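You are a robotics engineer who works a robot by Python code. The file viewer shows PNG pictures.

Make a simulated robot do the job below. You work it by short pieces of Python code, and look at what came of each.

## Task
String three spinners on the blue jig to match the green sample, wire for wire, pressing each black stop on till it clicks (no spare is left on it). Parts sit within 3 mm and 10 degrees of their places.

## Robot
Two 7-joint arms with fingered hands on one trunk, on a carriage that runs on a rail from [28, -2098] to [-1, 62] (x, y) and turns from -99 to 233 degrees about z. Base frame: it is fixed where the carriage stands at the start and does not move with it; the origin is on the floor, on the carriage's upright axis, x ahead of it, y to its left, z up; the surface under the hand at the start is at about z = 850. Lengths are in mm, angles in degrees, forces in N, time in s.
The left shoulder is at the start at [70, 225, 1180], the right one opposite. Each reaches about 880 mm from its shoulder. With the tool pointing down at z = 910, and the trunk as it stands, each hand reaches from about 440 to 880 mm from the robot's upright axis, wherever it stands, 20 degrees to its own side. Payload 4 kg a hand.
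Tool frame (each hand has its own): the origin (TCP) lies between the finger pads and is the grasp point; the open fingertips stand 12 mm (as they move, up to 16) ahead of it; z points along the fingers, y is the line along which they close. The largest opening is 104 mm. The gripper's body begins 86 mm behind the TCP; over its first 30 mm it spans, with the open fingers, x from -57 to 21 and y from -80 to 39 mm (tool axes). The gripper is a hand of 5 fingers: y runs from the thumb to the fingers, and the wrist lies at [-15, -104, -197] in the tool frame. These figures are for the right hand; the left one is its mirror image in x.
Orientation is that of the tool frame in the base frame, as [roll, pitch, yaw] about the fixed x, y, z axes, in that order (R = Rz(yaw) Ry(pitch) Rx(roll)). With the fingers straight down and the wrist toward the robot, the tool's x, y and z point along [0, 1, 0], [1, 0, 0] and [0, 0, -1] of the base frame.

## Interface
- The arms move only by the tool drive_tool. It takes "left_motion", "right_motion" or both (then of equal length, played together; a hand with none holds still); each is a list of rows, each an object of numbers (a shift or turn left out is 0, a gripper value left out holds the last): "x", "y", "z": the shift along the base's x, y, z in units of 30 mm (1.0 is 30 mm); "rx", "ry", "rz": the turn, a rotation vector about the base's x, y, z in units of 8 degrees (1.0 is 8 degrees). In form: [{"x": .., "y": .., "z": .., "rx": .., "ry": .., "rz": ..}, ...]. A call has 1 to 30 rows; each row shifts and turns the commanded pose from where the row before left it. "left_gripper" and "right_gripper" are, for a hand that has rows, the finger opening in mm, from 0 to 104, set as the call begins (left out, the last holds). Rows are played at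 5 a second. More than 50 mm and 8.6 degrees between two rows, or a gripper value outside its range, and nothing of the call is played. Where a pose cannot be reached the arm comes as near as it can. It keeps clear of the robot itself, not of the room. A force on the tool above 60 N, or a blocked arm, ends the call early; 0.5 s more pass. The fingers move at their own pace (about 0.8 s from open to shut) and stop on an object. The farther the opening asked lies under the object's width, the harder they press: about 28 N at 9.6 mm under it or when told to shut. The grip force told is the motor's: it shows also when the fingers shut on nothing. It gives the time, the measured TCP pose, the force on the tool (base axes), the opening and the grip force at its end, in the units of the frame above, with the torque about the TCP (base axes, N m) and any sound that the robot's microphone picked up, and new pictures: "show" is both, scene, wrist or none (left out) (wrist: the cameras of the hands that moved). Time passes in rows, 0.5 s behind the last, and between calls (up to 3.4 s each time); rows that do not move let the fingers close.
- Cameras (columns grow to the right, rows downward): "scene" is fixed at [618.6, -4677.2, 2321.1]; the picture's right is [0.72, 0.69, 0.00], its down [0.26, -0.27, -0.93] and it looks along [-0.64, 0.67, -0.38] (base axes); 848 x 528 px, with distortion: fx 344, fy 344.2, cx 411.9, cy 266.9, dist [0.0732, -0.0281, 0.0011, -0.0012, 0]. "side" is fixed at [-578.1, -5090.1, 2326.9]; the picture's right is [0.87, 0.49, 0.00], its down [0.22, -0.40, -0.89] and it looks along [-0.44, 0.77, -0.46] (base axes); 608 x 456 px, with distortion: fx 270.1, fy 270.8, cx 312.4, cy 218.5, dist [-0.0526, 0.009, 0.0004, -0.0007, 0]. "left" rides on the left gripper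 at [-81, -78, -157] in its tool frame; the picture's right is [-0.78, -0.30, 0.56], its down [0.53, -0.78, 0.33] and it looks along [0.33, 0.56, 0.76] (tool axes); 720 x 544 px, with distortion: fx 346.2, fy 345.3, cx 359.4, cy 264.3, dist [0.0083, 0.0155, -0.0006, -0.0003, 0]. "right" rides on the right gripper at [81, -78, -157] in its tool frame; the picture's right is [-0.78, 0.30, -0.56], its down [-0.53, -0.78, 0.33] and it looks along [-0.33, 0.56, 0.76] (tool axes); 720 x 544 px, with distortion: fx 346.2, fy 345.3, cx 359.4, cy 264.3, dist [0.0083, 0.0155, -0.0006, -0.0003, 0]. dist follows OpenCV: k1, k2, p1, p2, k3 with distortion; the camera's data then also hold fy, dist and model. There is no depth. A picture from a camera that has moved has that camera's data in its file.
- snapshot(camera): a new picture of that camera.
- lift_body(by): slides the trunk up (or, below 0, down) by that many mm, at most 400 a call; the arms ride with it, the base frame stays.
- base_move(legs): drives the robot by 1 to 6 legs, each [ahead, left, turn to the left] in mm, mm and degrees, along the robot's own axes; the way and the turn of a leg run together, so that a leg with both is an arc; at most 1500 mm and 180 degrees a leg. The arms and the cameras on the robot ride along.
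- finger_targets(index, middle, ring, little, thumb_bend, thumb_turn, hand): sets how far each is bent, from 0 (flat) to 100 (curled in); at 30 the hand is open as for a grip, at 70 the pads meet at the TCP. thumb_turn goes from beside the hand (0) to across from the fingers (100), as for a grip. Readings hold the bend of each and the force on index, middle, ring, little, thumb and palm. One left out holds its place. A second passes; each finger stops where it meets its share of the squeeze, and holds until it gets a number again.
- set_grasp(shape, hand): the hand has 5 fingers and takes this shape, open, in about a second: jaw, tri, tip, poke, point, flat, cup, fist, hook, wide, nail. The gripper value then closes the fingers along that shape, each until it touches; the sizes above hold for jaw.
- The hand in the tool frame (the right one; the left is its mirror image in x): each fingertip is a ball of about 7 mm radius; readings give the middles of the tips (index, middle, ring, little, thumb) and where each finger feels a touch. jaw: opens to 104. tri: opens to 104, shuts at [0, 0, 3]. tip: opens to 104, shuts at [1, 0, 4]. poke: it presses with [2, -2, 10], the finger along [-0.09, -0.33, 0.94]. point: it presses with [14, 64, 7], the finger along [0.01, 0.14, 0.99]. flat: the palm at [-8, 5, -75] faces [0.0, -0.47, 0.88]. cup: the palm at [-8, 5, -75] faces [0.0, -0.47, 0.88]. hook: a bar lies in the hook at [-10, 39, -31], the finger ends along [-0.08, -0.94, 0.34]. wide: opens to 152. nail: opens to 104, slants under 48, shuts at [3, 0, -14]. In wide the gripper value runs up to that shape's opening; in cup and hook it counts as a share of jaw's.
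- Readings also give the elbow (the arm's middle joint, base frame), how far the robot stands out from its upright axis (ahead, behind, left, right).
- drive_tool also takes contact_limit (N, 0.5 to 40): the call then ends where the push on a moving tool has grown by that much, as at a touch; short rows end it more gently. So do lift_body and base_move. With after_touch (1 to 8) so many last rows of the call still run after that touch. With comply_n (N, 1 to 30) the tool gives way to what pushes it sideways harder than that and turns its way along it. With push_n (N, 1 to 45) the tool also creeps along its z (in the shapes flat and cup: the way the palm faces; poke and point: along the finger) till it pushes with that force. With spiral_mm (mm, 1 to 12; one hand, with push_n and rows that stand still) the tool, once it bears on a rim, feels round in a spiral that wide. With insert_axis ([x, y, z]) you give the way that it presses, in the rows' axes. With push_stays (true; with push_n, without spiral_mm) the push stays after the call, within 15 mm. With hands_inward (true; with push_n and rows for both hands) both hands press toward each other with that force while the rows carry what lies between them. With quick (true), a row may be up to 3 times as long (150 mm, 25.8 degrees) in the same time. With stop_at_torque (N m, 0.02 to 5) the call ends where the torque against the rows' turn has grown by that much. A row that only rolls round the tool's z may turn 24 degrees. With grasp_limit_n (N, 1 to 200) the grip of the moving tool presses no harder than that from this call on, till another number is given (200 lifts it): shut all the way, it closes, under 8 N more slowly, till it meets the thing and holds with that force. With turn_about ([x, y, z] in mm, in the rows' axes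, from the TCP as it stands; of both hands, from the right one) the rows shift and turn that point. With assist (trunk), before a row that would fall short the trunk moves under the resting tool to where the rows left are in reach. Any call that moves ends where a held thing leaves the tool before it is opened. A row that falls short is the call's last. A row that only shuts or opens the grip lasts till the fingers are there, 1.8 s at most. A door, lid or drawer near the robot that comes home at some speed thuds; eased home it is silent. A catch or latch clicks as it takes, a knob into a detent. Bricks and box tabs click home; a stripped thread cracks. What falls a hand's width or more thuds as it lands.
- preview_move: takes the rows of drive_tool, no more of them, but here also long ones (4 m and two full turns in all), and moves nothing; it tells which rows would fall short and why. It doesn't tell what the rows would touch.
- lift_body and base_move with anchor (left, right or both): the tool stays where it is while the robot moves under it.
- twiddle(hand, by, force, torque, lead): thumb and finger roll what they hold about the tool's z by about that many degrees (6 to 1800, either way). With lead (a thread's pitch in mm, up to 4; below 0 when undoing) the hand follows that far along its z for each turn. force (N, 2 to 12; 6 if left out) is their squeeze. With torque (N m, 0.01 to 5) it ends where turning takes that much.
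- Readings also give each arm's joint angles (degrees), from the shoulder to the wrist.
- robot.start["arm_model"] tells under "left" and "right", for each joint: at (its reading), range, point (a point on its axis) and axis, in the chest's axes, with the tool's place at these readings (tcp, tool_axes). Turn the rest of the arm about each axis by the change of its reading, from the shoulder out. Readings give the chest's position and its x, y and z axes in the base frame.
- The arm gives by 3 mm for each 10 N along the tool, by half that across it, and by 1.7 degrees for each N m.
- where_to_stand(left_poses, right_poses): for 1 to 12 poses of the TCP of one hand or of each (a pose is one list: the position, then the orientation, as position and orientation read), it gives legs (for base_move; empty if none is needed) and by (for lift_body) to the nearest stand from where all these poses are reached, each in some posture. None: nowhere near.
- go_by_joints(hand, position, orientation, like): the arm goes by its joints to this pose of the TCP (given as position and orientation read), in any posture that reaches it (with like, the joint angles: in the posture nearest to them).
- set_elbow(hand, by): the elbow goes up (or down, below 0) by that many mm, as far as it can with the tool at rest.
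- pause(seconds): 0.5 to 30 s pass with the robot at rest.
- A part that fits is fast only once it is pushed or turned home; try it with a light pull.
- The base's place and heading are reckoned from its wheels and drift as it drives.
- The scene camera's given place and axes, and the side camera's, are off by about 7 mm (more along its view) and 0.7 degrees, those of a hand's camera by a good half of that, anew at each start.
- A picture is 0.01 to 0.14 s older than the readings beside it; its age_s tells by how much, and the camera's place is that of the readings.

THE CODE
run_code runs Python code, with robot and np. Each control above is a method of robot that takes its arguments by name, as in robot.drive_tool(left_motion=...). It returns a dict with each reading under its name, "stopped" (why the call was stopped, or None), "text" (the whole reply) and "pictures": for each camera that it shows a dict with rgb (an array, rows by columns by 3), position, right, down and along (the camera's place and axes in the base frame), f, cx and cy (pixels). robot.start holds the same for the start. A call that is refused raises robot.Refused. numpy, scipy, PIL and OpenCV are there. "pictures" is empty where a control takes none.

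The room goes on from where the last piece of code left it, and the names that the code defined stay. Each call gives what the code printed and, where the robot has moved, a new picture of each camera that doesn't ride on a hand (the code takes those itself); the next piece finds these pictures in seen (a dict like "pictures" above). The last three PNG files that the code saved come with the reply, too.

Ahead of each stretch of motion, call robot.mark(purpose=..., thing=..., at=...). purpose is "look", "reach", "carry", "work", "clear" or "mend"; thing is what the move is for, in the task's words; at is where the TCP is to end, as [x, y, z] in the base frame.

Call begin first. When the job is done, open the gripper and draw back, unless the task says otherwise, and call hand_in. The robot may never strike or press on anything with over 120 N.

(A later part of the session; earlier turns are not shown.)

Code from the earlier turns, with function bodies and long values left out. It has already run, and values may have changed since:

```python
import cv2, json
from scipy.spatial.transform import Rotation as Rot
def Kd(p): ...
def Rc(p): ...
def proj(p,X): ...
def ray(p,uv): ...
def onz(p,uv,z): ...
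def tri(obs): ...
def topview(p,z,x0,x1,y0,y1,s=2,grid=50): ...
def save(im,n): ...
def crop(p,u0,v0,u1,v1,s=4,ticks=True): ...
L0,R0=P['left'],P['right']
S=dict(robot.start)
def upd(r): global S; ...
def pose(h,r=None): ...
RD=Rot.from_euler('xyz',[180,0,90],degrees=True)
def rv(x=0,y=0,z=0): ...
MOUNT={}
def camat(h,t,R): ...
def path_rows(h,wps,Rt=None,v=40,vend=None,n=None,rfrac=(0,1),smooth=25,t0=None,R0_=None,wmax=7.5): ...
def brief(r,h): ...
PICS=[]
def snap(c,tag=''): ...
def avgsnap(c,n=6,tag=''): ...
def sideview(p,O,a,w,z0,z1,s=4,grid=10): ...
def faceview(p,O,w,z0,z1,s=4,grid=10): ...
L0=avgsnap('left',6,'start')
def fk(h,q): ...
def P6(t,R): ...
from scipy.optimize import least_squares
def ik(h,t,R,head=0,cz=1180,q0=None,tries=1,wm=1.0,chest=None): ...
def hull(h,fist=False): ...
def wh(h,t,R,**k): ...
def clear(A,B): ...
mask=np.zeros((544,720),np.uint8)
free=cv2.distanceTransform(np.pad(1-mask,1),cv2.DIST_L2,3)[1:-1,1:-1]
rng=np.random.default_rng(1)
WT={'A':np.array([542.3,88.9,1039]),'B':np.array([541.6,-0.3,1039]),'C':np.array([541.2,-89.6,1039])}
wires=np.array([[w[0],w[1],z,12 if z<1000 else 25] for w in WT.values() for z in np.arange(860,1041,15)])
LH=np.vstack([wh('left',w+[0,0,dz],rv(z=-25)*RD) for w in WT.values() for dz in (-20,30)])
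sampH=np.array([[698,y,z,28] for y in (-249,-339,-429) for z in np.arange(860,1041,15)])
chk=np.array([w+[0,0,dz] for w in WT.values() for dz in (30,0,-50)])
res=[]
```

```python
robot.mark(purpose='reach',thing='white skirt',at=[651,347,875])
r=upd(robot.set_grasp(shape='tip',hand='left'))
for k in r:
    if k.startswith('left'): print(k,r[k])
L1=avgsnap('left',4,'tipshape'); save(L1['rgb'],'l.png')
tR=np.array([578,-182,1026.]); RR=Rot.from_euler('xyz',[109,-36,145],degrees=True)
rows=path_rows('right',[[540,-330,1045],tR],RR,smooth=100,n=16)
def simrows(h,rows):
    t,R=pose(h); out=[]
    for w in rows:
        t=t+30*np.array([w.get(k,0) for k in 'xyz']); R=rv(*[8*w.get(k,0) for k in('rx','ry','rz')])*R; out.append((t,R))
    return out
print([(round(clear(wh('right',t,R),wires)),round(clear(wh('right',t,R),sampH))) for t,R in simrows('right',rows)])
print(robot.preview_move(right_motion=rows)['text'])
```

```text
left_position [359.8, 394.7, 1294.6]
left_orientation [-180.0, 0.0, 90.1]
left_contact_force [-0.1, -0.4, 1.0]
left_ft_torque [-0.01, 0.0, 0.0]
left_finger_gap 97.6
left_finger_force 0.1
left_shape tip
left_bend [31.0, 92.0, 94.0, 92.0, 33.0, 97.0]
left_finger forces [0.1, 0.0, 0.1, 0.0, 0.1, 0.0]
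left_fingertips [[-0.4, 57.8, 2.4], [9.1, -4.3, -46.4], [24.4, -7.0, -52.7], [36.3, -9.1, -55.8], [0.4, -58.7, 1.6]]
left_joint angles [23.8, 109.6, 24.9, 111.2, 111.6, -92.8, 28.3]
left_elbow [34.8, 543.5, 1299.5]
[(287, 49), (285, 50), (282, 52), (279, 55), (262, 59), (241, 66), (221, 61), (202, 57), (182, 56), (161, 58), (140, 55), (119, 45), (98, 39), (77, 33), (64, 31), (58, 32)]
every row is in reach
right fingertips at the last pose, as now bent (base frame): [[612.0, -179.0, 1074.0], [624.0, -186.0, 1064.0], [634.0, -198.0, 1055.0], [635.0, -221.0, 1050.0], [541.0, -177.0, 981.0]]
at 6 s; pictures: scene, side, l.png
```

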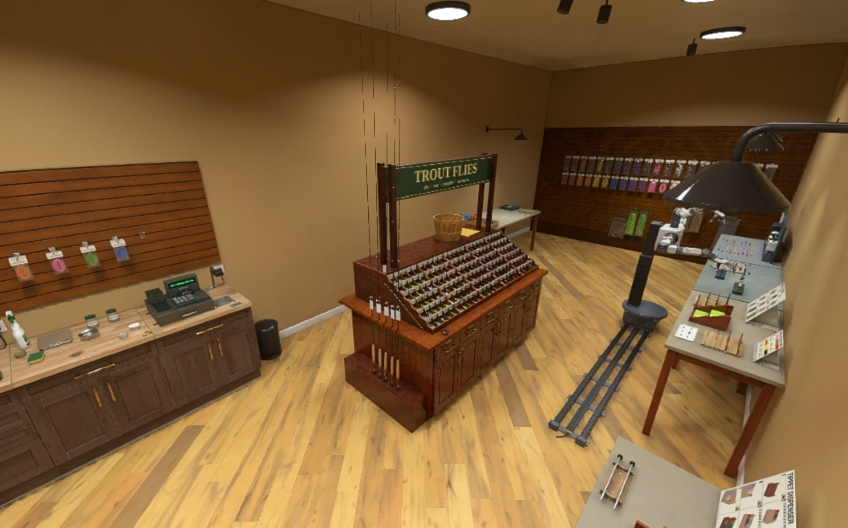

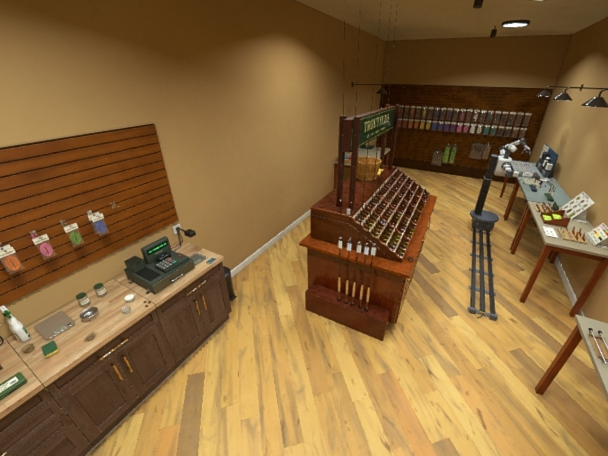

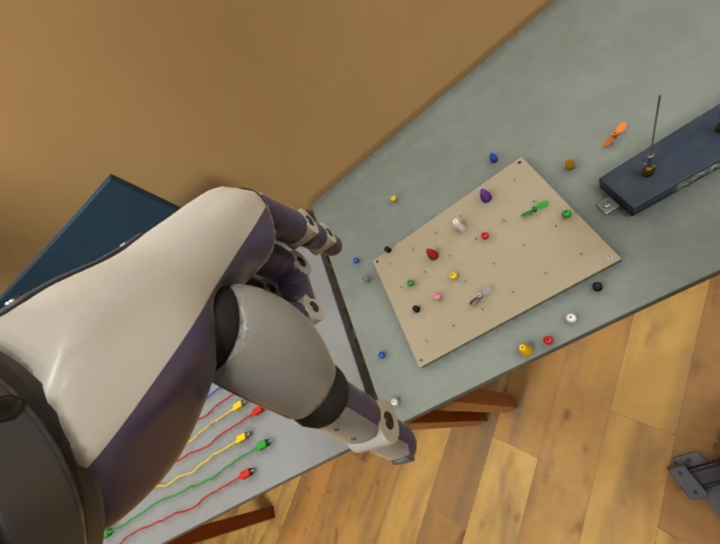

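```python
tL=np.array([610,365,1020.]); RL=rv(z=-20)*RD
lrows=path_rows('left',[[480,385,1220],tL],RL,smooth=100,n=16)
pv=robot.preview_move(left_motion=lrows,right_motion=rows)['text']; print(pv)
if 'every row is in reach' in pv:
    robot.mark(purpose='reach',thing='white skirt',at=[651,347,868])
    r=upd(robot.drive_tool(left_motion=lrows,right_motion=rows,left_gripper=36))
    brief(r,'left');brief(r,'right'); print(r['left_joint angles'],r['right_joint angles'],r['left_fingertips'],r['chest position'])
    L2=avgsnap('left',5,'in1'); R2=avgsnap('right',5,'watch'); save(L2['rgb'],'l.png'); save(R2['rgb'],'r.png')
```

```text
every row is in reach
left fingertips at the last pose, as now bent (base frame): [[664.0, 343.0, 1019.0], [609.0, 373.0, 1068.0], [612.0, 389.0, 1076.0], [614.0, 400.0, 1082.0], [554.0, 384.0, 1019.0]]
right fingertips at the last pose, as now bent (base frame): [[612.0, -179.0, 1074.0], [624.0, -186.0, 1064.0], [634.0, -198.0, 1055.0], [635.0, -221.0, 1050.0], [541.0, -177.0, 981.0]]
left t 11.9 stop None pos [610.8, 361.7, 1019.9] ori [179.8, 0.3, 69.9] F [-0.7, 0.3, 0.4] gap 36.2 gripF 0.1
right t 11.9 stop None pos [576.7, -182.4, 1025.8] ori [109.0, -35.6, 145.0] F [0.3, 0.0, -0.3] gap 103.4 gripF 0.0
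[-45.8, 123.5, 33.0, 92.0, 113.4, -35.6, -0.1] [86.5, 64.7, -119.9, 103.6, -102.9, -46.1, -140.8] [[-0.1, 24.9, 3.5], [8.0, -4.2, -47.2], [24.7, -7.0, -56.7], [35.9, -8.3, -61.9], [-0.1, -26.6, 3.3]] [0.4, -0.2, 1179.6]
at 12 s; pictures: scene, side, l.png, r.png
```

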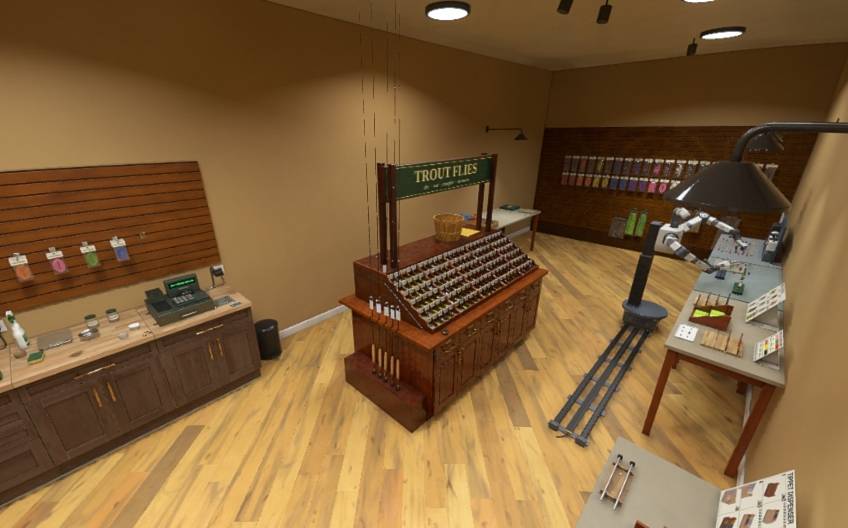

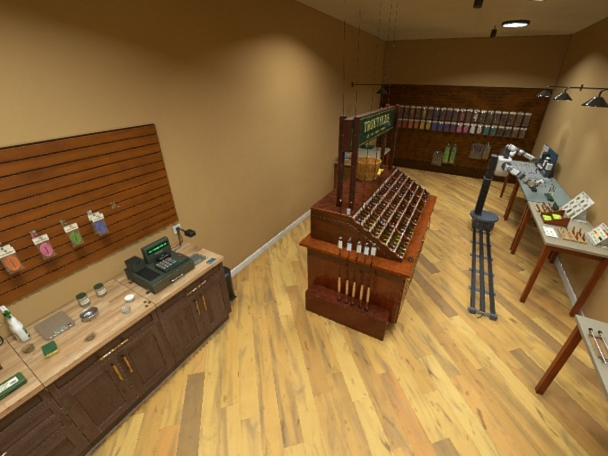

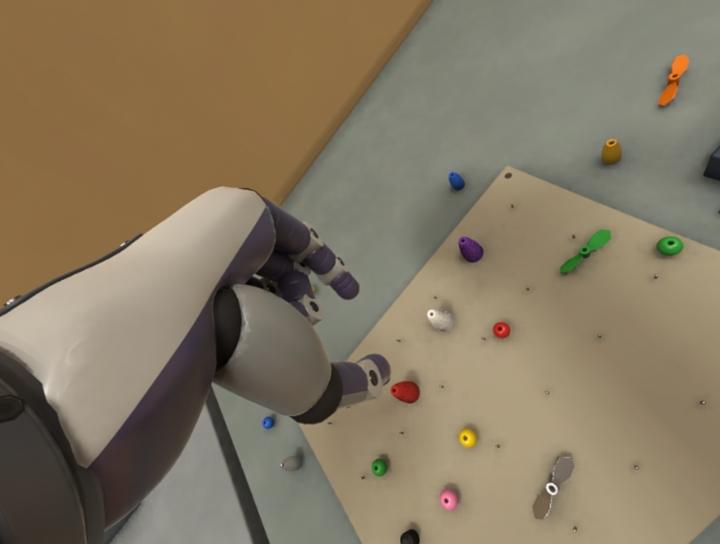

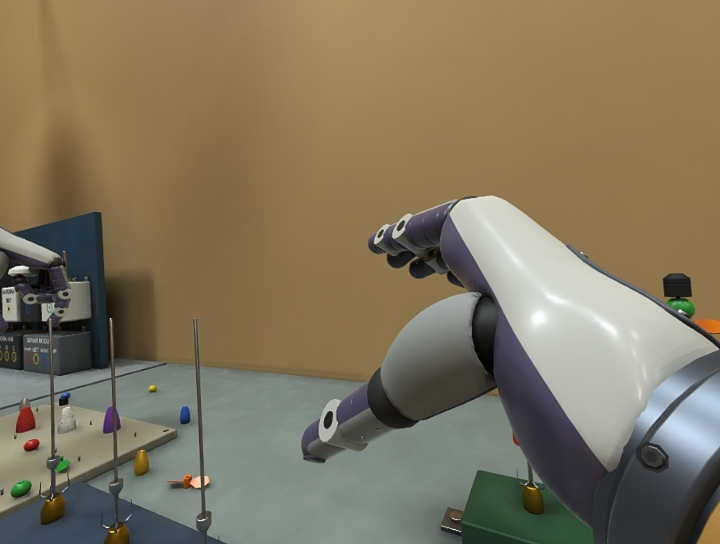

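```python
for p in PICS:
    h=p['cam']; t,R=pose(h,p['S']); M=Rc(p)@R.as_matrix()
    print(h,p['tag'],R.inv().apply(p['position']-t).round(1),M[2].round(4),M[0].round(4))
for p in [PICS[-2],PICS[-1],PICS[1]]:
    h=p['cam']; t,Rm,_=fk(h,p['S'][h+'_joint angles']); print(h,(t+p['S']['chest position']).round(1),p['S'][h+'_position'])
im=crop(L2,300,220,560,460,5)
t,R=pose('left',L2['S'])
for f in (0,4):
    X=t+R.apply(L2['S']['left_fingertips'][f]); uv=proj(L2,X)[0]; rad=7*346/np.dot(X-L2['position'],L2['along'])
    cv2.circle(im,(int((uv[0]-300+.5)*5),int((uv[1]-220+.5)*5)),int(rad*5),(0,255,0),1)
save(im,'l.png'); save(crop(R2,0,290,260,544,5),'r.png')
save(crop(L2,490,40,720,300,5),'s.png')
```

```text
right sample [  80.2  -77.2 -155.6] [-0.3352  0.5564  0.7604] [-0.7756  0.2951 -0.5579]
right sample [  80.2  -77.2 -155.6] [-0.3352  0.5564  0.7604] [-0.7756  0.2951 -0.5579]
left start [ -82.3  -78.5 -158.7] [0.3351 0.5554 0.761 ] [-0.7763 -0.2949  0.5571]
left tipshape [ -82.3  -78.6 -158.7] [0.3343 0.556  0.7609] [-0.7758 -0.2961  0.5572]
left in1 [ -81.4  -78.2 -157.7] [0.3337 0.5559 0.7614] [-0.7755 -0.2973  0.557 ]
right watch [  81.4  -77.7 -156.5] [-0.334   0.5575  0.7599] [-0.7763  0.2946 -0.5573]
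left [ 611.2  362.3 1019.9] [610.8, 361.7, 1019.9]
right [ 577.6 -182.1 1025.6] [576.7, -182.4, 1025.8]
right [ 568.8 -469.9 1050.3] [567.6, -470.1, 1048.5]
at 12 s; pictures: l.png, r.png, s.png
```

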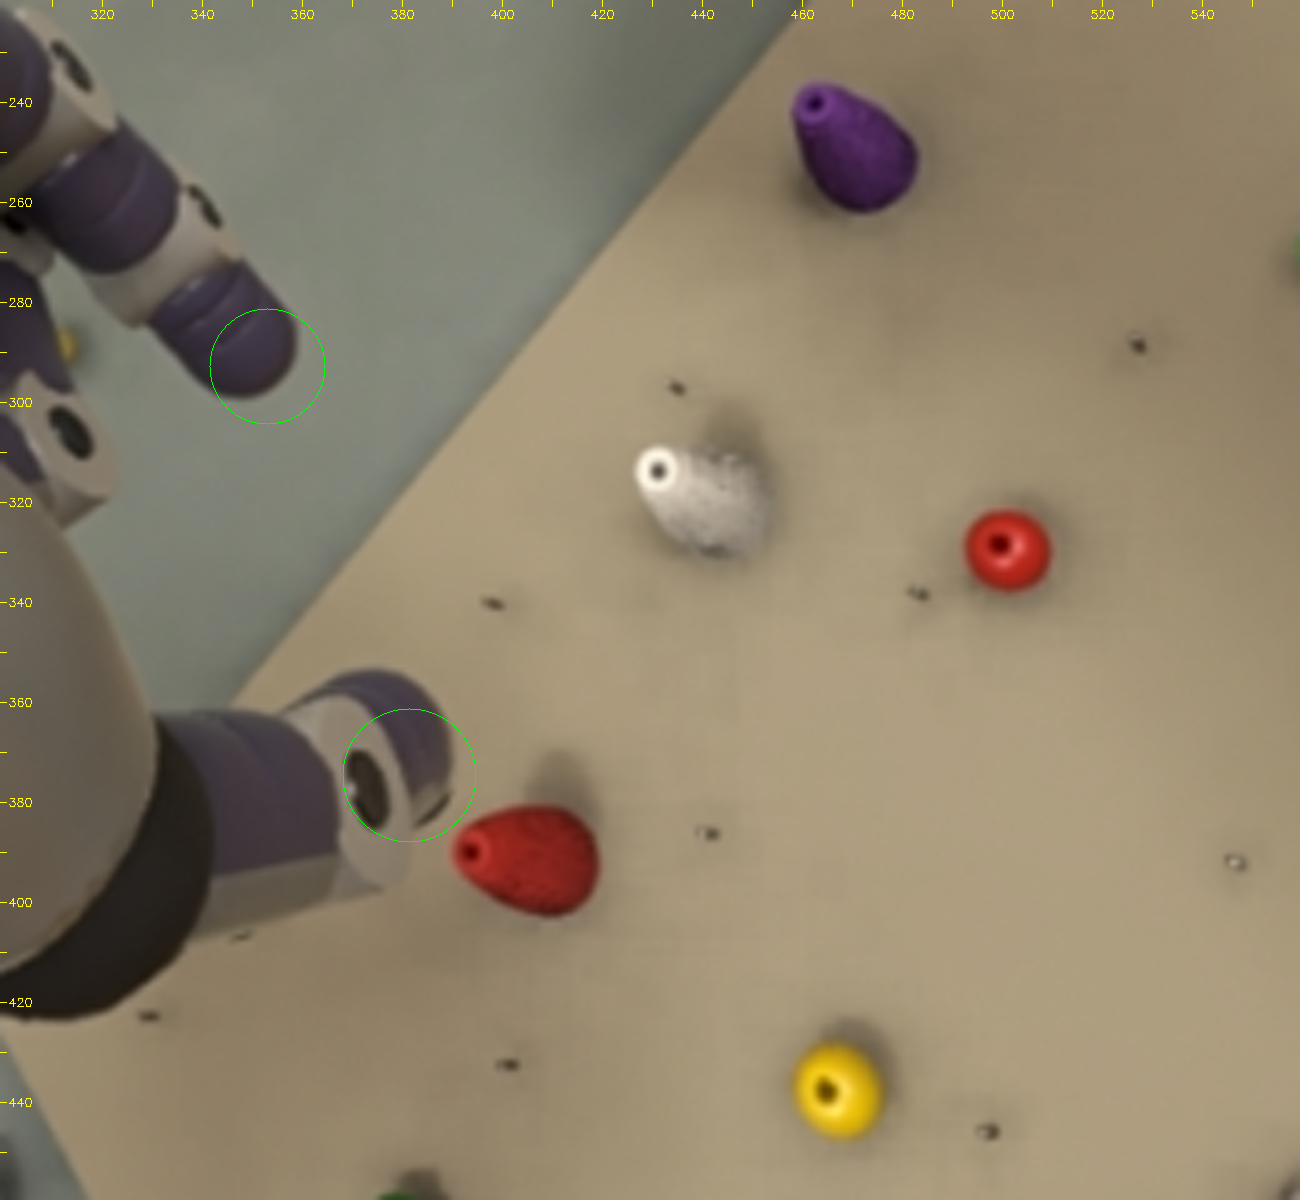

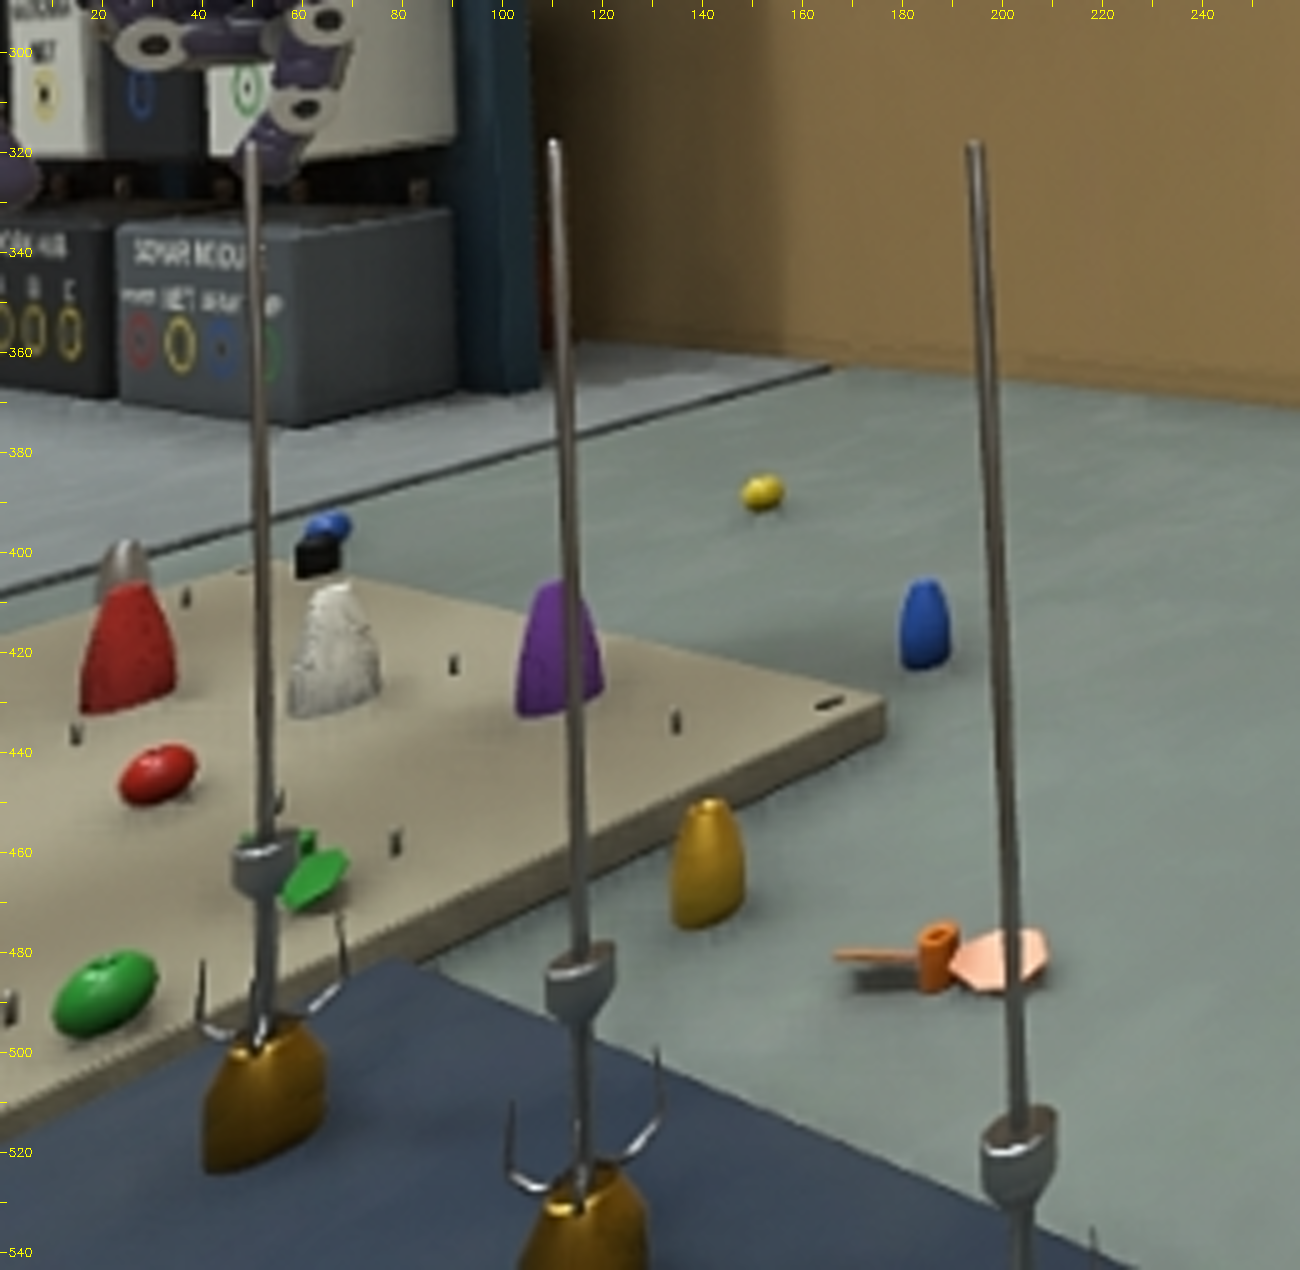

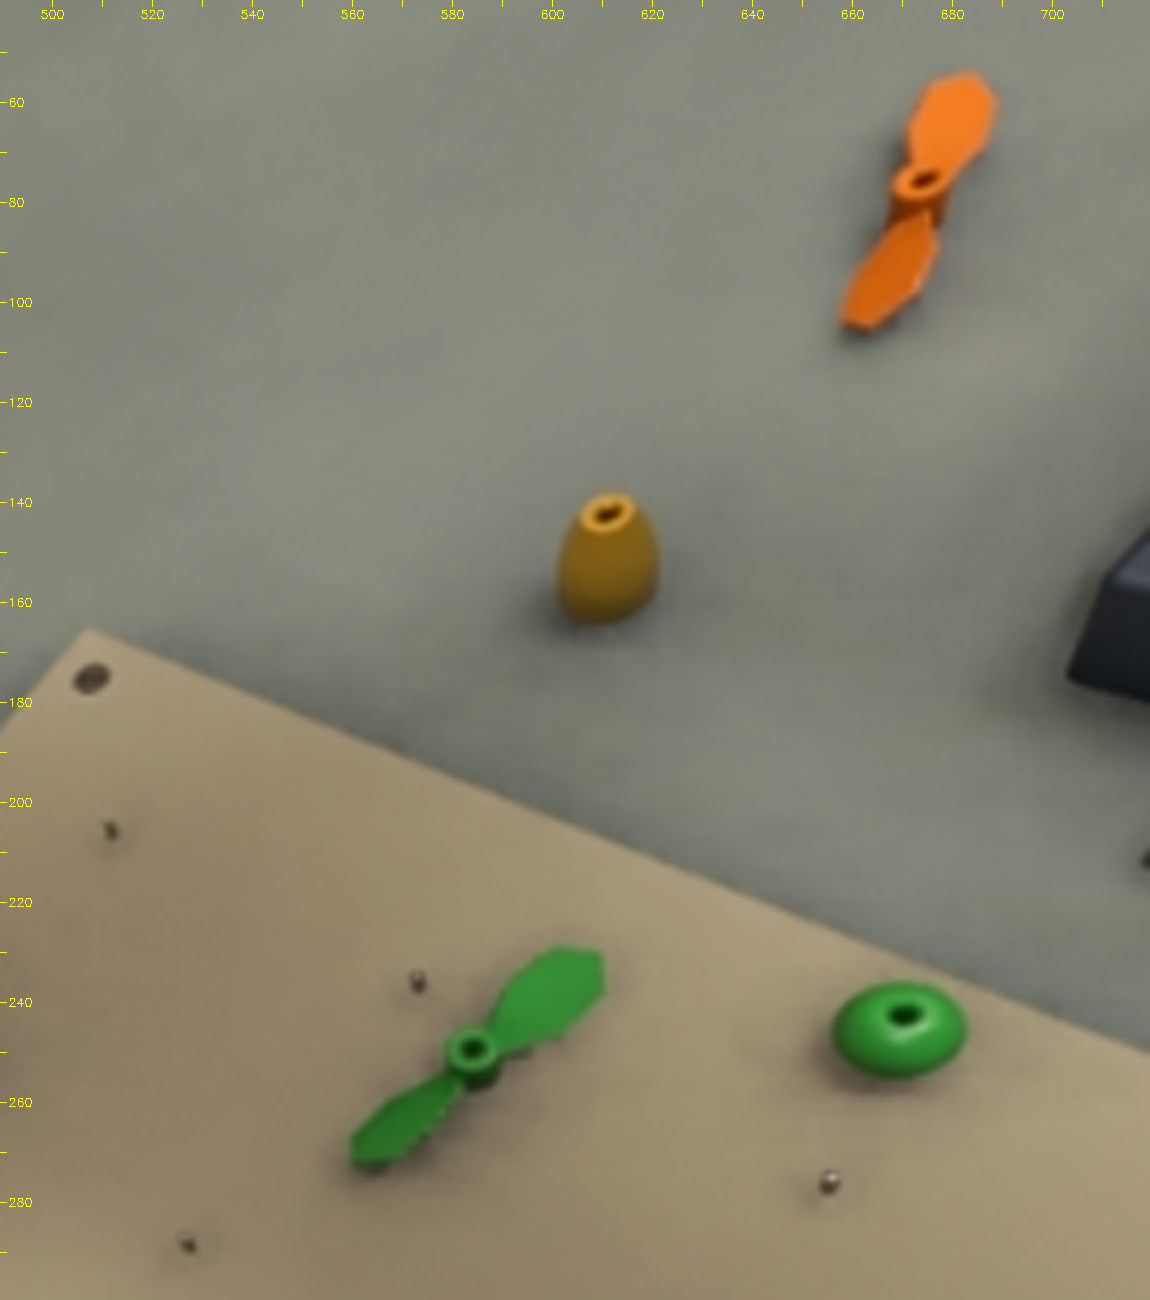

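```python
def blob(p,uv,rad=2.0,sign=-1,search=3):
    g=p['rgb'].astype(np.float32).max(2) if sign<0 else p['rgb'].astype(np.float32).mean(2)
    u0,v0=int(round(uv[0]))-14,int(round(uv[1]))-14
    if u0<0 or v0<0 or u0+29>720 or v0+29>544: return None,0
    w=cv2.resize(g[v0:v0+29,u0:u0+29],None,fx=8,fy=8,interpolation=cv2.INTER_CUBIC)
    d=sign*(cv2.GaussianBlur(w,(0,0),8*rad*0.45)-cv2.GaussianBlur(w,(0,0),8*rad*0.8))
    yy,xx=np.mgrid[:232,:232]; U=(xx+.5)/8-.5+u0; V=(yy+.5)/8-.5+v0
    d[(U-uv[0])**2+(V-uv[1])**2>search**2]=-1e9
    i=np.unravel_index(d.argmax(),d.shape); return np.array([U[i],V[i]]),float(d[i])
# top bores and pins as 3-D points (first guesses)
TOPH={'skirt':33,'body':25,'prop':9.5}
G={}
seedL2={'skirt_white':((431,313.5),890),'skirt_purple':((462.5,240),890),'skirt_red':((393.5,390),890),'red_b':((499.5,328.5),869),'yellow_b':((464.7,437.7),869),'green_r':((670.5,242.5),869),'prop_green':((584,249.3),867),'prop_orange':((674.3,75.5),860),'body_gold':((611,142.3),875),'prop_silver':((551.5,488.5),867),'pink':((447.5,500),869),'green_l':((377,467),869),'screw_fr':((507.7,175.3),858)}
for k,(uv,z) in seedL2.items(): G[k]=onz(L2,uv,z)
for i,uv in enumerate([(512,205.5),(573,236),(655.5,276),(527,288.5),(435,297),(483,338),(398,340),(441,386),(546.5,392),(401,432.5),(497,446),(599.5,336.5),(702,402.5),(636,467),(575,529),(363,478),(329.5,422.7)]):
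    G['pin%d'%i]=onz(L2,uv,860)
OBS=[]
ims=[]
for nm,p in (('L2',L2),('L0',L0),('R0',R0)):
    s=3; im=cv2.resize(p['rgb'],None,fx=s,fy=s,interpolation=cv2.INTER_CUBIC)
    for k,X in G.items():
        uv=proj(p,X)[0]; dist=np.dot(X-p['position'],p['along'])
        q,c=blob(p,uv,rad=max(1.2,(3.5 if k=='screw_fr' else 1.9)*346/dist),search=2.8)
        if q is None or c<2.0: continue
        OBS.append((nm,k,q)); cv2.circle(im,tuple(((q+.5)*s).astype(int)),2,(0,255,255),-1); cv2.circle(im,tuple(((uv+.5)*s).astype(int)),8,(255,0,255),1)
    ims.append(im)
save(ims[0][120:1632,900:2160],'l.png'); save(ims[1][330:1150,1050:2000],'s.png'); save(ims[2][400:1150,0:800],'r.png')
```

```text
at 12 s; pictures: l.png, s.png, r.png
```

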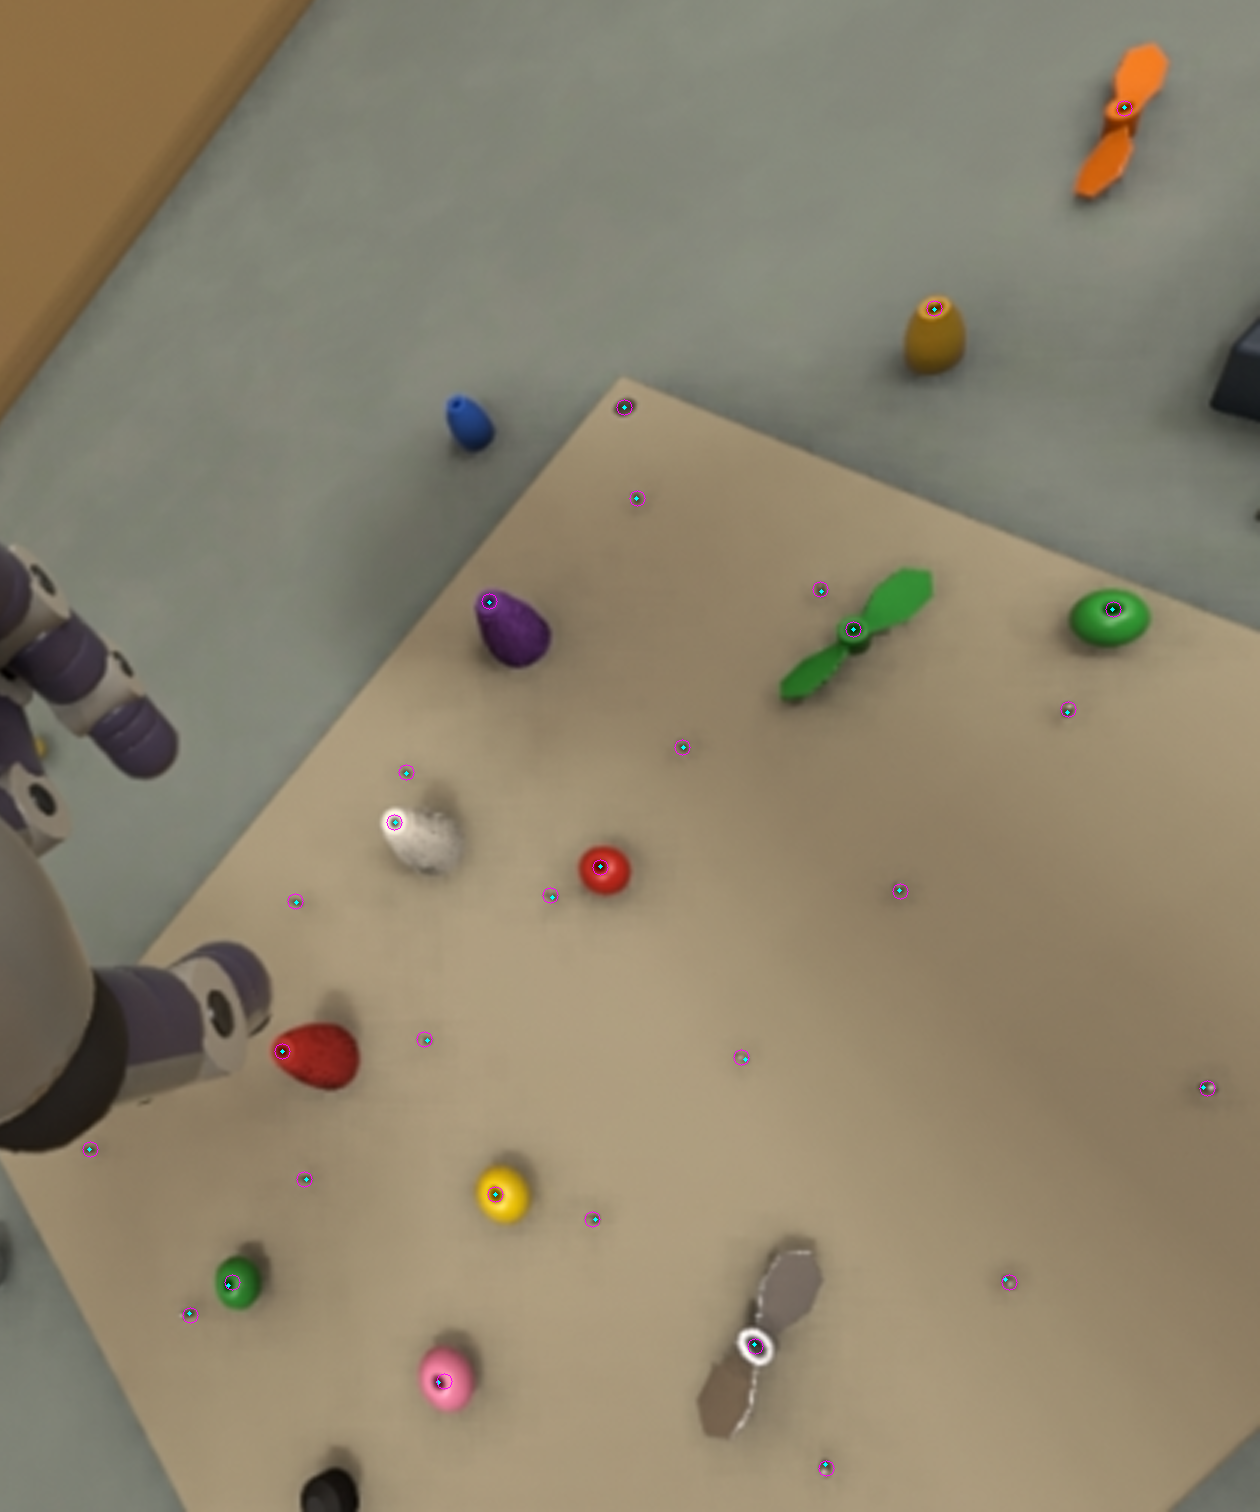

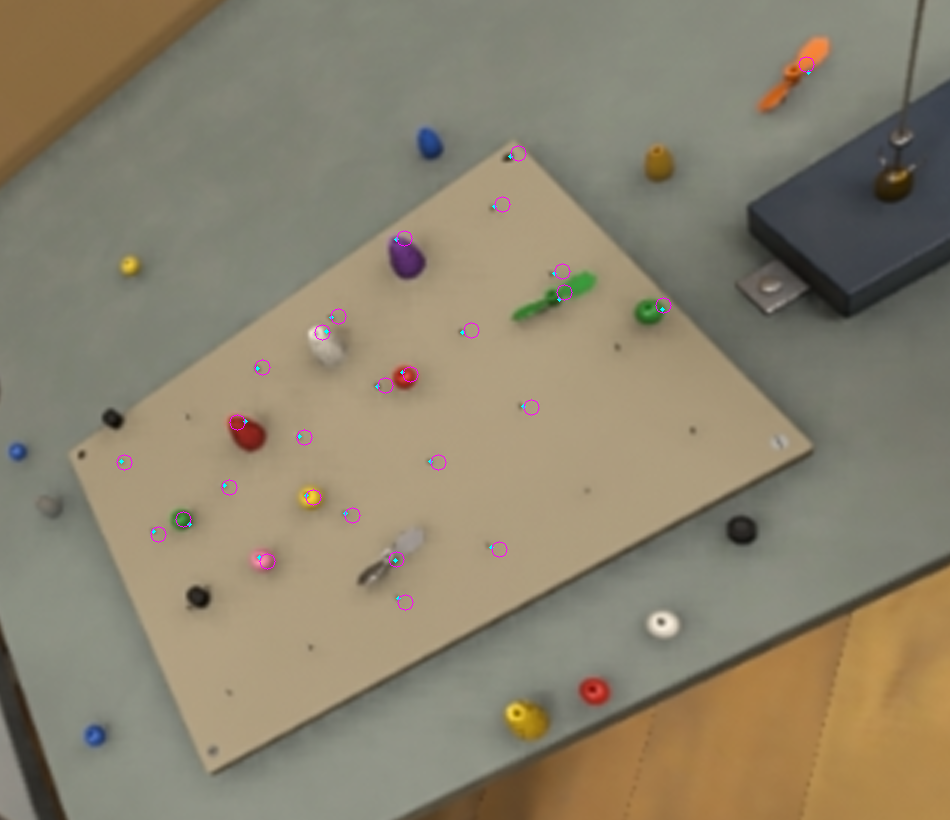

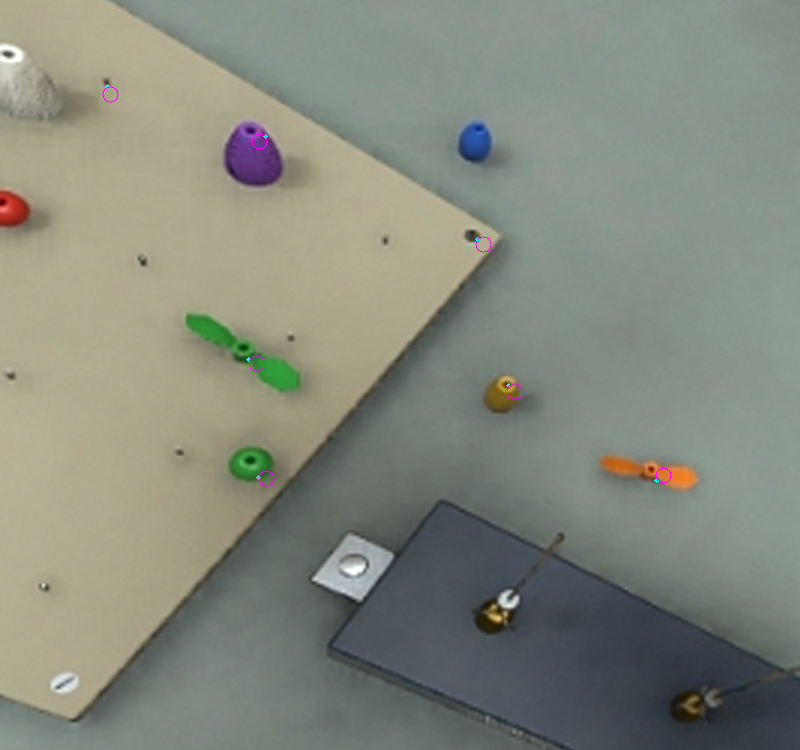

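```python
IM={'L0':L0,'L2':L2,'R0':R0,'R2':R2,'L1':L1}
R0['cam']='right'; R0['S']=dict(robot.start)
def s0(x,y): return (1050/3+x/3-.33,330/3+y/3-.33)
def s1(x,y): return (x/3-.33,400/3+y/3-.33)
man={'L0':{'screw_fr':s0(508,157),'pin0':s0(493,207),'pin2':s0(617,347),'pin12':s0(693,430),'pin11':s0(587,490),'body_gold':s0(657,150),'prop_orange':s0(792,70),'green_r':s0(648,307),'pin6':s0(257,368),'skirt_white':s0(317,332),'pin14':s0(398,598)},
'R0':{'screw_fr':s1(472,236),'pin0':s1(385,240),'pin1':s1(291,338),'pin2':s1(180,452),'pin12':s1(44,587),'pin3':s1(142,261),'skirt_purple':s1(249,131),'body_gold':s1(507,384),'prop_orange':s1(651,469),'green_r':s1(250,460),'prop_green':s1(243,348),'pin4':s1(106,82)}}
OBS=[o+(0.4,) for o in OBS if o[0]=='L2']
for nm,d in man.items():
    for k,uv in d.items(): OBS.append((nm,k,np.array(uv),0.5))
extra=[('R2','tipA',(49.8,317.6),.4),('R2','tipB',(110.3,317.3),.4),('R2','tipC',(194.4,317.8),.4),('R0','tipA',(186.7,311.8),.6),('R0','tipB',(269.5,354.5),.8),('R0','tipC',(340,390.5),.8),('L0','tipA',(659.5,95),.8),
('R2','screw_fr',(165.3,430),.4),('R2','pin0',(134.7,434),.5),('R2','pin4',(90.2,422.5),.5),('R2','pin1',(78.6,458),.5),('R2','prop_orange',(187.3,476),.4),('R2','body_gold',(141,449.8),.5),('R2','skirt_white',(66.3,406.6),.6),('R2','pin6',(36.7,409),.5),('R2','pin5',(14.7,436.5),.5),('R2','green_r',(22,481.5),.6)]
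OBS+=[(a,b,np.array(c),d) for a,b,c,d in extra]
for w in 'ABC': G['tip'+w]=WT[w].copy()
FOBS=[('L2',np.array(L2['S']['left_fingertips'][0]),np.array([347.5,287.7]),1.2),('L2',np.array(L2['S']['left_fingertips'][4]),np.array([375.5,368.5]),2.0)]
CAL={'left':np.zeros(6),'right':np.zeros(6)}
def cor(p,c=None,n=None):
    c=CAL[p['cam']] if c is None else c
    A=Rc(p); U,_,Vt=np.linalg.svd(A); A=U@Vt
    pos=p['position']+c[:3]@A; A=Rot.from_rotvec(np.radians(c[3:6])).as_matrix()@A
    if n is not None: pos=pos+n[:3]; A=A@Rot.from_rotvec(np.radians(n[3:])).as_matrix().T
    q=dict(p); q.update(position=pos,right=A[0],down=A[1],along=A[2]); return q
def BA(verbose=True,sp=0.5,sr=0.08):
    names=sorted({o[0] for o in OBS}|{o[0] for o in FOBS}); keys=sorted({o[1] for o in OBS})
    x0=np.r_[CAL['left'],CAL['right'],np.zeros(6*len(names)),np.concatenate([G[k] for k in keys])]
    ki={k:i for i,k in enumerate(keys)}; G0=np.array([G[k] for k in keys])
    by={nm:[o for o in OBS if o[0]==nm] for nm in names}
    def res(x,full=False):
        c={'left':x[:6],'right':x[6:12]}; N=x[12:12+6*len(names)].reshape(-1,6); X=x[12+6*len(names):].reshape(-1,3); out=[]; det={}
        for i,nm in enumerate(names):
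            p=IM[nm]; q=cor(p,c[p['cam']],N[i]); ob=by[nm]
            if ob:
                e=proj(q,X[[ki[o[1]] for o in ob]])-np.array([o[2] for o in ob]); det[nm]=e; out.append((e/np.array([o[3] for o in ob])[:,None]).ravel())
        for nm,T,uv,sg in FOBS:
            e=proj(toolcam(IM[nm]['cam'],c[IM[nm]['cam']]),T)[0]-uv; out.append(e/sg); det.setdefault('F',[]).append(e)
        out+=[x[:3]/3,x[3:6]/.3,x[6:9]/3,x[9:12]/.3,(N/[sp,sp,sp,sr,sr,sr]).ravel(),((X-G0)/200).ravel()]
        return (det,c,N,X) if full else np.concatenate(out)
    s=least_squares(res,x0,loss='soft_l1',f_scale=2); det,c,N,X=res(s.x,True)
    cov=np.linalg.inv(s.jac.T@s.jac); sd=np.sqrt(np.diag(cov))
    for h in c: CAL[h]=c[h].copy()
    for k in keys: G[k]=X[ki[k]].copy()
    global NOISE; NOISE={nm:N[i] for i,nm in enumerate(names)}
    if verbose:
        print('left',CAL['left'].round(2),sd[:6].round(2)); print('right',CAL['right'].round(2),sd[6:12].round(2))
        for i,nm in enumerate(names):
            if nm in det: print(nm,N[i].round(2),'rms',np.sqrt((det[nm]**2).mean()).round(2),[(o[1],e.round(1).tolist()) for o,e in zip(by[nm],det[nm]) if abs(e).max()>1])
        print('F',np.round(det.get('F',[]),1).tolist())
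MN={'left':np.array([-81.,-78,-157]),'right':np.array([81.,-78,-157])}
MM={}
for h in MN:
    Ms=[Rc(p)@pose(h,p['S'])[1].as_matrix() for p in PICS if p['cam']==h]; U,_,Vt=np.linalg.svd(sum(Ms)); MM[h]=U@Vt
def toolcam(h,c=None):
    p=dict(L0); p.pop('rgb'); p.update(cam=h,position=MN[h].copy(),right=MM[h][0],down=MM[h][1],along=MM[h][2]); return cor(p,c)
BA()
for k in G: print(k,G[k].round(1))
save(np.hstack([crop(L1,290,200,360,280,8),crop(L2,305,240,375,320,8)]),'l.png')
save(np.hstack([crop(L1,360,400,430,480,8),crop(L2,335,335,405,415,8)]),'s.png')
print(proj(toolcam('left'),[L1['S']['left_fingertips'][0],L1['S']['left_fingertips'][4]]))
```

```text
left [ 3.2   3.92  3.21 -0.21 -0.01  0.02] [0.82 0.87 1.37 0.17 0.18 0.16]
right [-0.3  -0.93 -4.07  0.11 -0.15  0.74] [1.81 1.83 1.81 0.19 0.16 0.14]
L0 [-0.13 -0.26 -0.06 -0.09  0.03 -0.09] rms 5.94 [('pin12', [-10.5, 26.0]), ('pin11', [1.5, -7.4])]
L2 [ 0.19  0.18 -0.12  0.05 -0.07  0.08] rms 3.72 [('pin6', [0.3, 2.1]), ('pin12', [-0.0, -28.7])]
R0 [-0.11  0.03  0.12  0.    0.07  0.04] rms 0.56 [('pin12', [-0.8, 2.8])]
R2 [ 0.05  0.05  0.06  0.02 -0.   -0.06] rms 5.37 [('skirt_white', [-1.2, 0.7]), ('pin6', [23.8, -0.7]), ('pin5', [13.3, -0.6])]
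F [[-0.1, -0.5], [-0.1, 1.5]]
skirt_white [643.2 343.3 894.8]
skirt_purple [666.6 276.3 894.9]
skirt_red [625.3 415.4 888.9]
red_b [600.4 315.8 868.4]
yellow_b [563.9 400.3 868.6]
green_r [554.4 196.5 874.3]
prop_green [592.5 227.  872.9]
prop_orange [638.1  66.4 859.4]
body_gold [633.6 141.5 874.2]
prop_silver [506.7 377.3 867. ]
pink [544.5 444.1 869. ]
green_l [598.8 480.5 868.5]
screw_fr [694.1 195.4 862.5]
pin0 [668.4 220.1 864.5]
pin1 [608.  219.3 864.4]
pin2 [547.9 218.6 864.2]
pin3 [606.6 275.5 865.6]
pin4 [666.4 332.2 864.7]
pin5 [601.3 330.8 876.2]
pin6 [653.4 384.5 884.7]
pin7 [606.5 388.1 859.1]
pin8 [545.9 330.1 859.8]
pin9 [605.6 445.2 858.8]
pin10 [545.4 386.8 859.6]
pin11 [572.5 248.6 659.4]
pin12 [492.8 240.2 760.4]
pin13 [486.4 329.3 860. ]
pin14 [485.3 385.  862.1]
pin15 [604.8 502.1 858.8]
pin16 [666.4 503.8 858.3]
tipA [ 539.1   88.2 1037.2]
tipB [ 540.1   -2.  1037.2]
tipC [ 540.9  -93.4 1036.8]
[[332.4560771  244.65443565]
 [395.69195352 438.02406228]]
at 12 s; pictures: l.png, s.png
```

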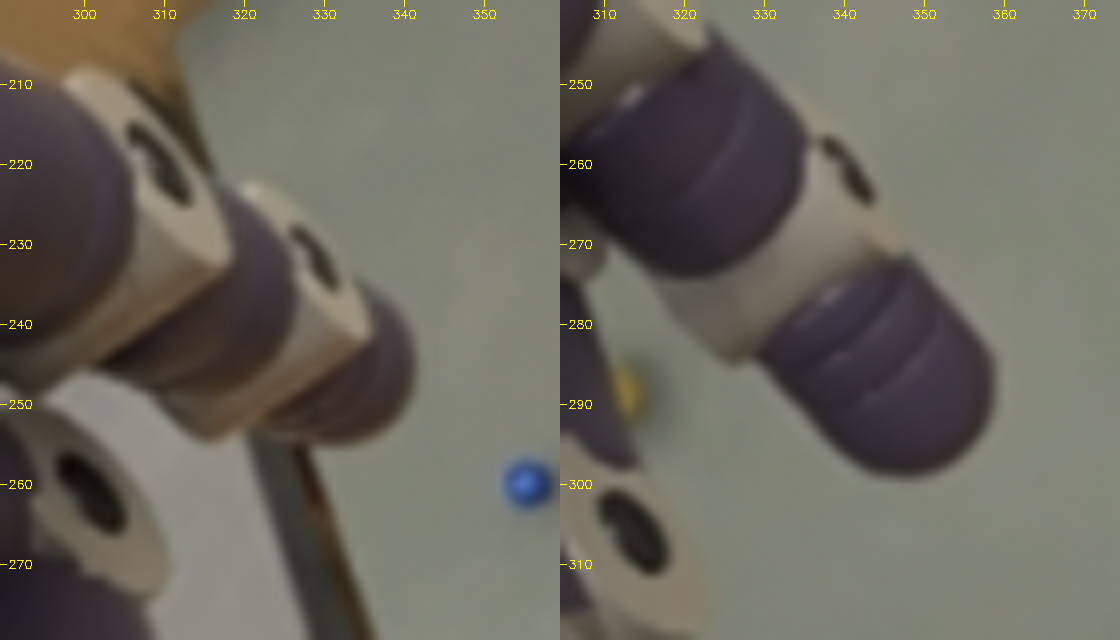

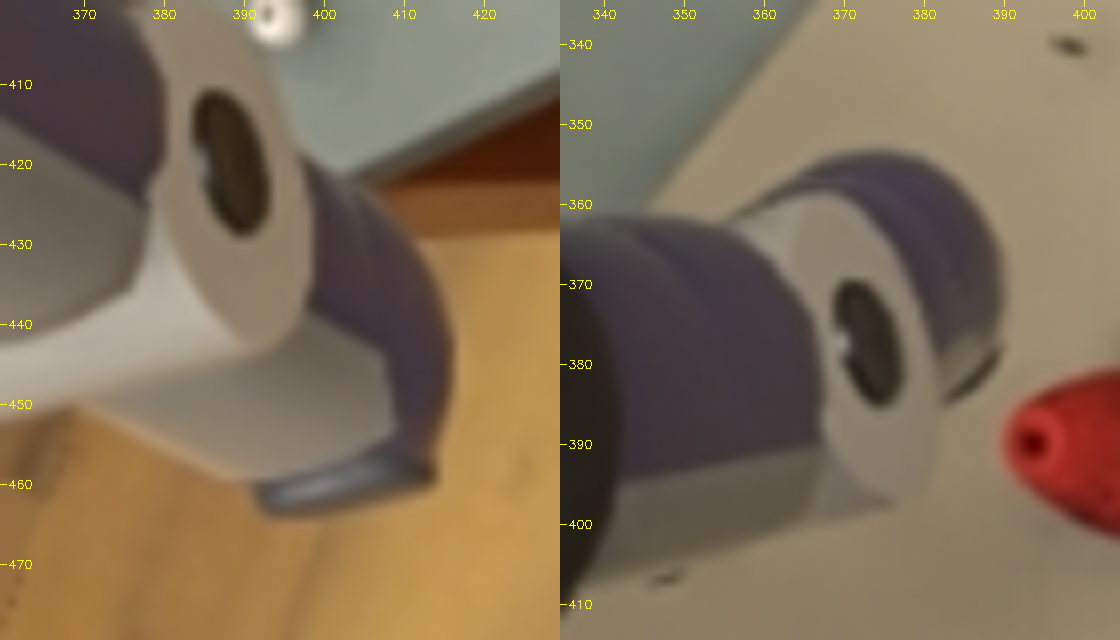

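```python
OBS=[o for o in OBS if o[0] in('L2','R2') and not (o[0]=='R2' and o[1] in('pin5','pin6')) or o[1].startswith('tip')]
FOBS+=[('L1',np.array(L1['S']['left_fingertips'][0]),np.array([331.4,245.1]),1.3),('L1',np.array(L1['S']['left_fingertips'][4]),np.array([399.,441]),3.0)]
FOBS[1]=(FOBS[1][0],FOBS[1][1],np.array([374.8,368.5]),2.0)
zt={'skirt':894.8,'red_b':874.3,'yello':874.3,'green':874.3,'pink':874.3,'pin':864.5,'screw':862.5}
for nm,k,uv,_ in list(OBS):
    if nm!='L2' or k in('body_gold','prop_orange'): continue
    z=872.9 if k.startswith('prop') else zt.get(k[:5],zt.get(k,864.5))
    G[k]=onz(cor(L2,n=NOISE['L2']),uv,z)
def automatch(nm,keys,search=2.0,thr=2.5,sg=0.4,s=3):
    p=IM[nm]; q=cor(p,n=NOISE.get(nm)); im=cv2.resize(p['rgb'],None,fx=s,fy=s,interpolation=cv2.INTER_CUBIC); out=[]
    for k in keys:
        uv=proj(q,G[k])[0]; dist=np.dot(G[k]-q['position'],q['along'])
        b,c=blob(p,uv,rad=max(1.2,(3.5 if k.startswith('screw') else 1.9)*346/dist),search=search)
        if b is None or c<thr or np.linalg.norm(b-uv)>search-0.2: continue
        out.append((nm,k,b,sg*(1.6 if k.startswith('pin') and k!='pink' else 1))); cv2.circle(im,tuple(((b+.5)*s).astype(int)),2,(0,255,255),-1)
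    return out,im
ks=[k for k in G if not k.startswith('tip')]
for nm in('L0','R0'):
    o,im=automatch(nm,ks); OBS+=o; print(nm,[x[1] for x in o])
BA()
for k in G: print(k,G[k].round(1))
```

```text
L0 ['skirt_white', 'skirt_purple', 'skirt_red', 'red_b', 'yellow_b', 'green_r', 'prop_green', 'prop_orange', 'body_gold', 'prop_silver', 'pink', 'green_l', 'screw_fr', 'pin0', 'pin1', 'pin2', 'pin3', 'pin4', 'pin5', 'pin6', 'pin7', 'pin8', 'pin9', 'pin10', 'pin11', 'pin12', 'pin13', 'pin14', 'pin15', 'pin16']
R0 ['skirt_purple', 'green_r', 'prop_green', 'prop_orange', 'body_gold', 'screw_fr', 'pin0', 'pin1', 'pin2', 'pin3', 'pin4']
left [ 2.27  3.39  3.63 -0.12 -0.29 -0.23] [0.74 0.73 1.22 0.15 0.16 0.15]
right [-0.65  1.07 -2.8   0.1   0.01  0.69] [1.67 1.79 1.6  0.18 0.15 0.14]
L0 [ 0.05 -0.19 -0.06 -0.05 -0.02 -0.01] rms 0.13 []
L2 [ 0.09  0.28  0.03  0.05  0.   -0.01] rms 0.06 []
R0 [-0.09 -0.03 -0.05 -0.02  0.03  0.02] rms 0.15 []
R2 [-0.05 -0.05  0.07  0.01 -0.   -0.  ] rms 0.2 []
F [[-0.2, -0.1], [1.3, 2.1], [0.7, -0.1], [-2.1, -2.3]]
skirt_white [642.2 343.3 894.2]
skirt_purple [665.8 275.9 894. ]
skirt_red [622.6 413.3 894.4]
red_b [596.9 315.9 876.8]
yellow_b [562.7 399.5 872.9]
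green_r [552.9 196.4 873.4]
prop_green [591.3 226.9 872.1]
prop_orange [635.8  66.1 859. ]
body_gold [631.7 141.3 873.5]
prop_silver [506.  377.7 868.6]
pink [543.6 442.6 874. ]
green_l [597.1 477.5 874.4]
screw_fr [691.9 195.3 862.1]
pin0 [666.5 220.  864. ]
pin1 [606.4 219.3 863.7]
pin2 [546.5 218.6 863. ]
pin3 [605.8 275.3 863.4]
pin4 [664.9 332.  864.1]
pin5 [604.8 331.2 864.1]
pin6 [665.9 388.5 861.7]
pin7 [604.3 387.1 863.9]
pin8 [544.3 330.3 865.2]
pin9 [604.4 444.1 861.6]
pin10 [544.4 386.7 862.5]
pin11 [545.4 274.9 864.3]
pin12 [485.9 273.9 861.4]
pin13 [485.5 329.9 862.5]
pin14 [484.5 385.8 862.2]
pin15 [603.8 500.4 861.9]
pin16 [664.  500.8 862.4]
tipA [ 537.8   87.9 1035.8]
tipB [ 539.    -2.3 1035.7]
tipC [ 539.8  -93.5 1035.2]
at 12 s; pictures: none, as the robot has not moved
```

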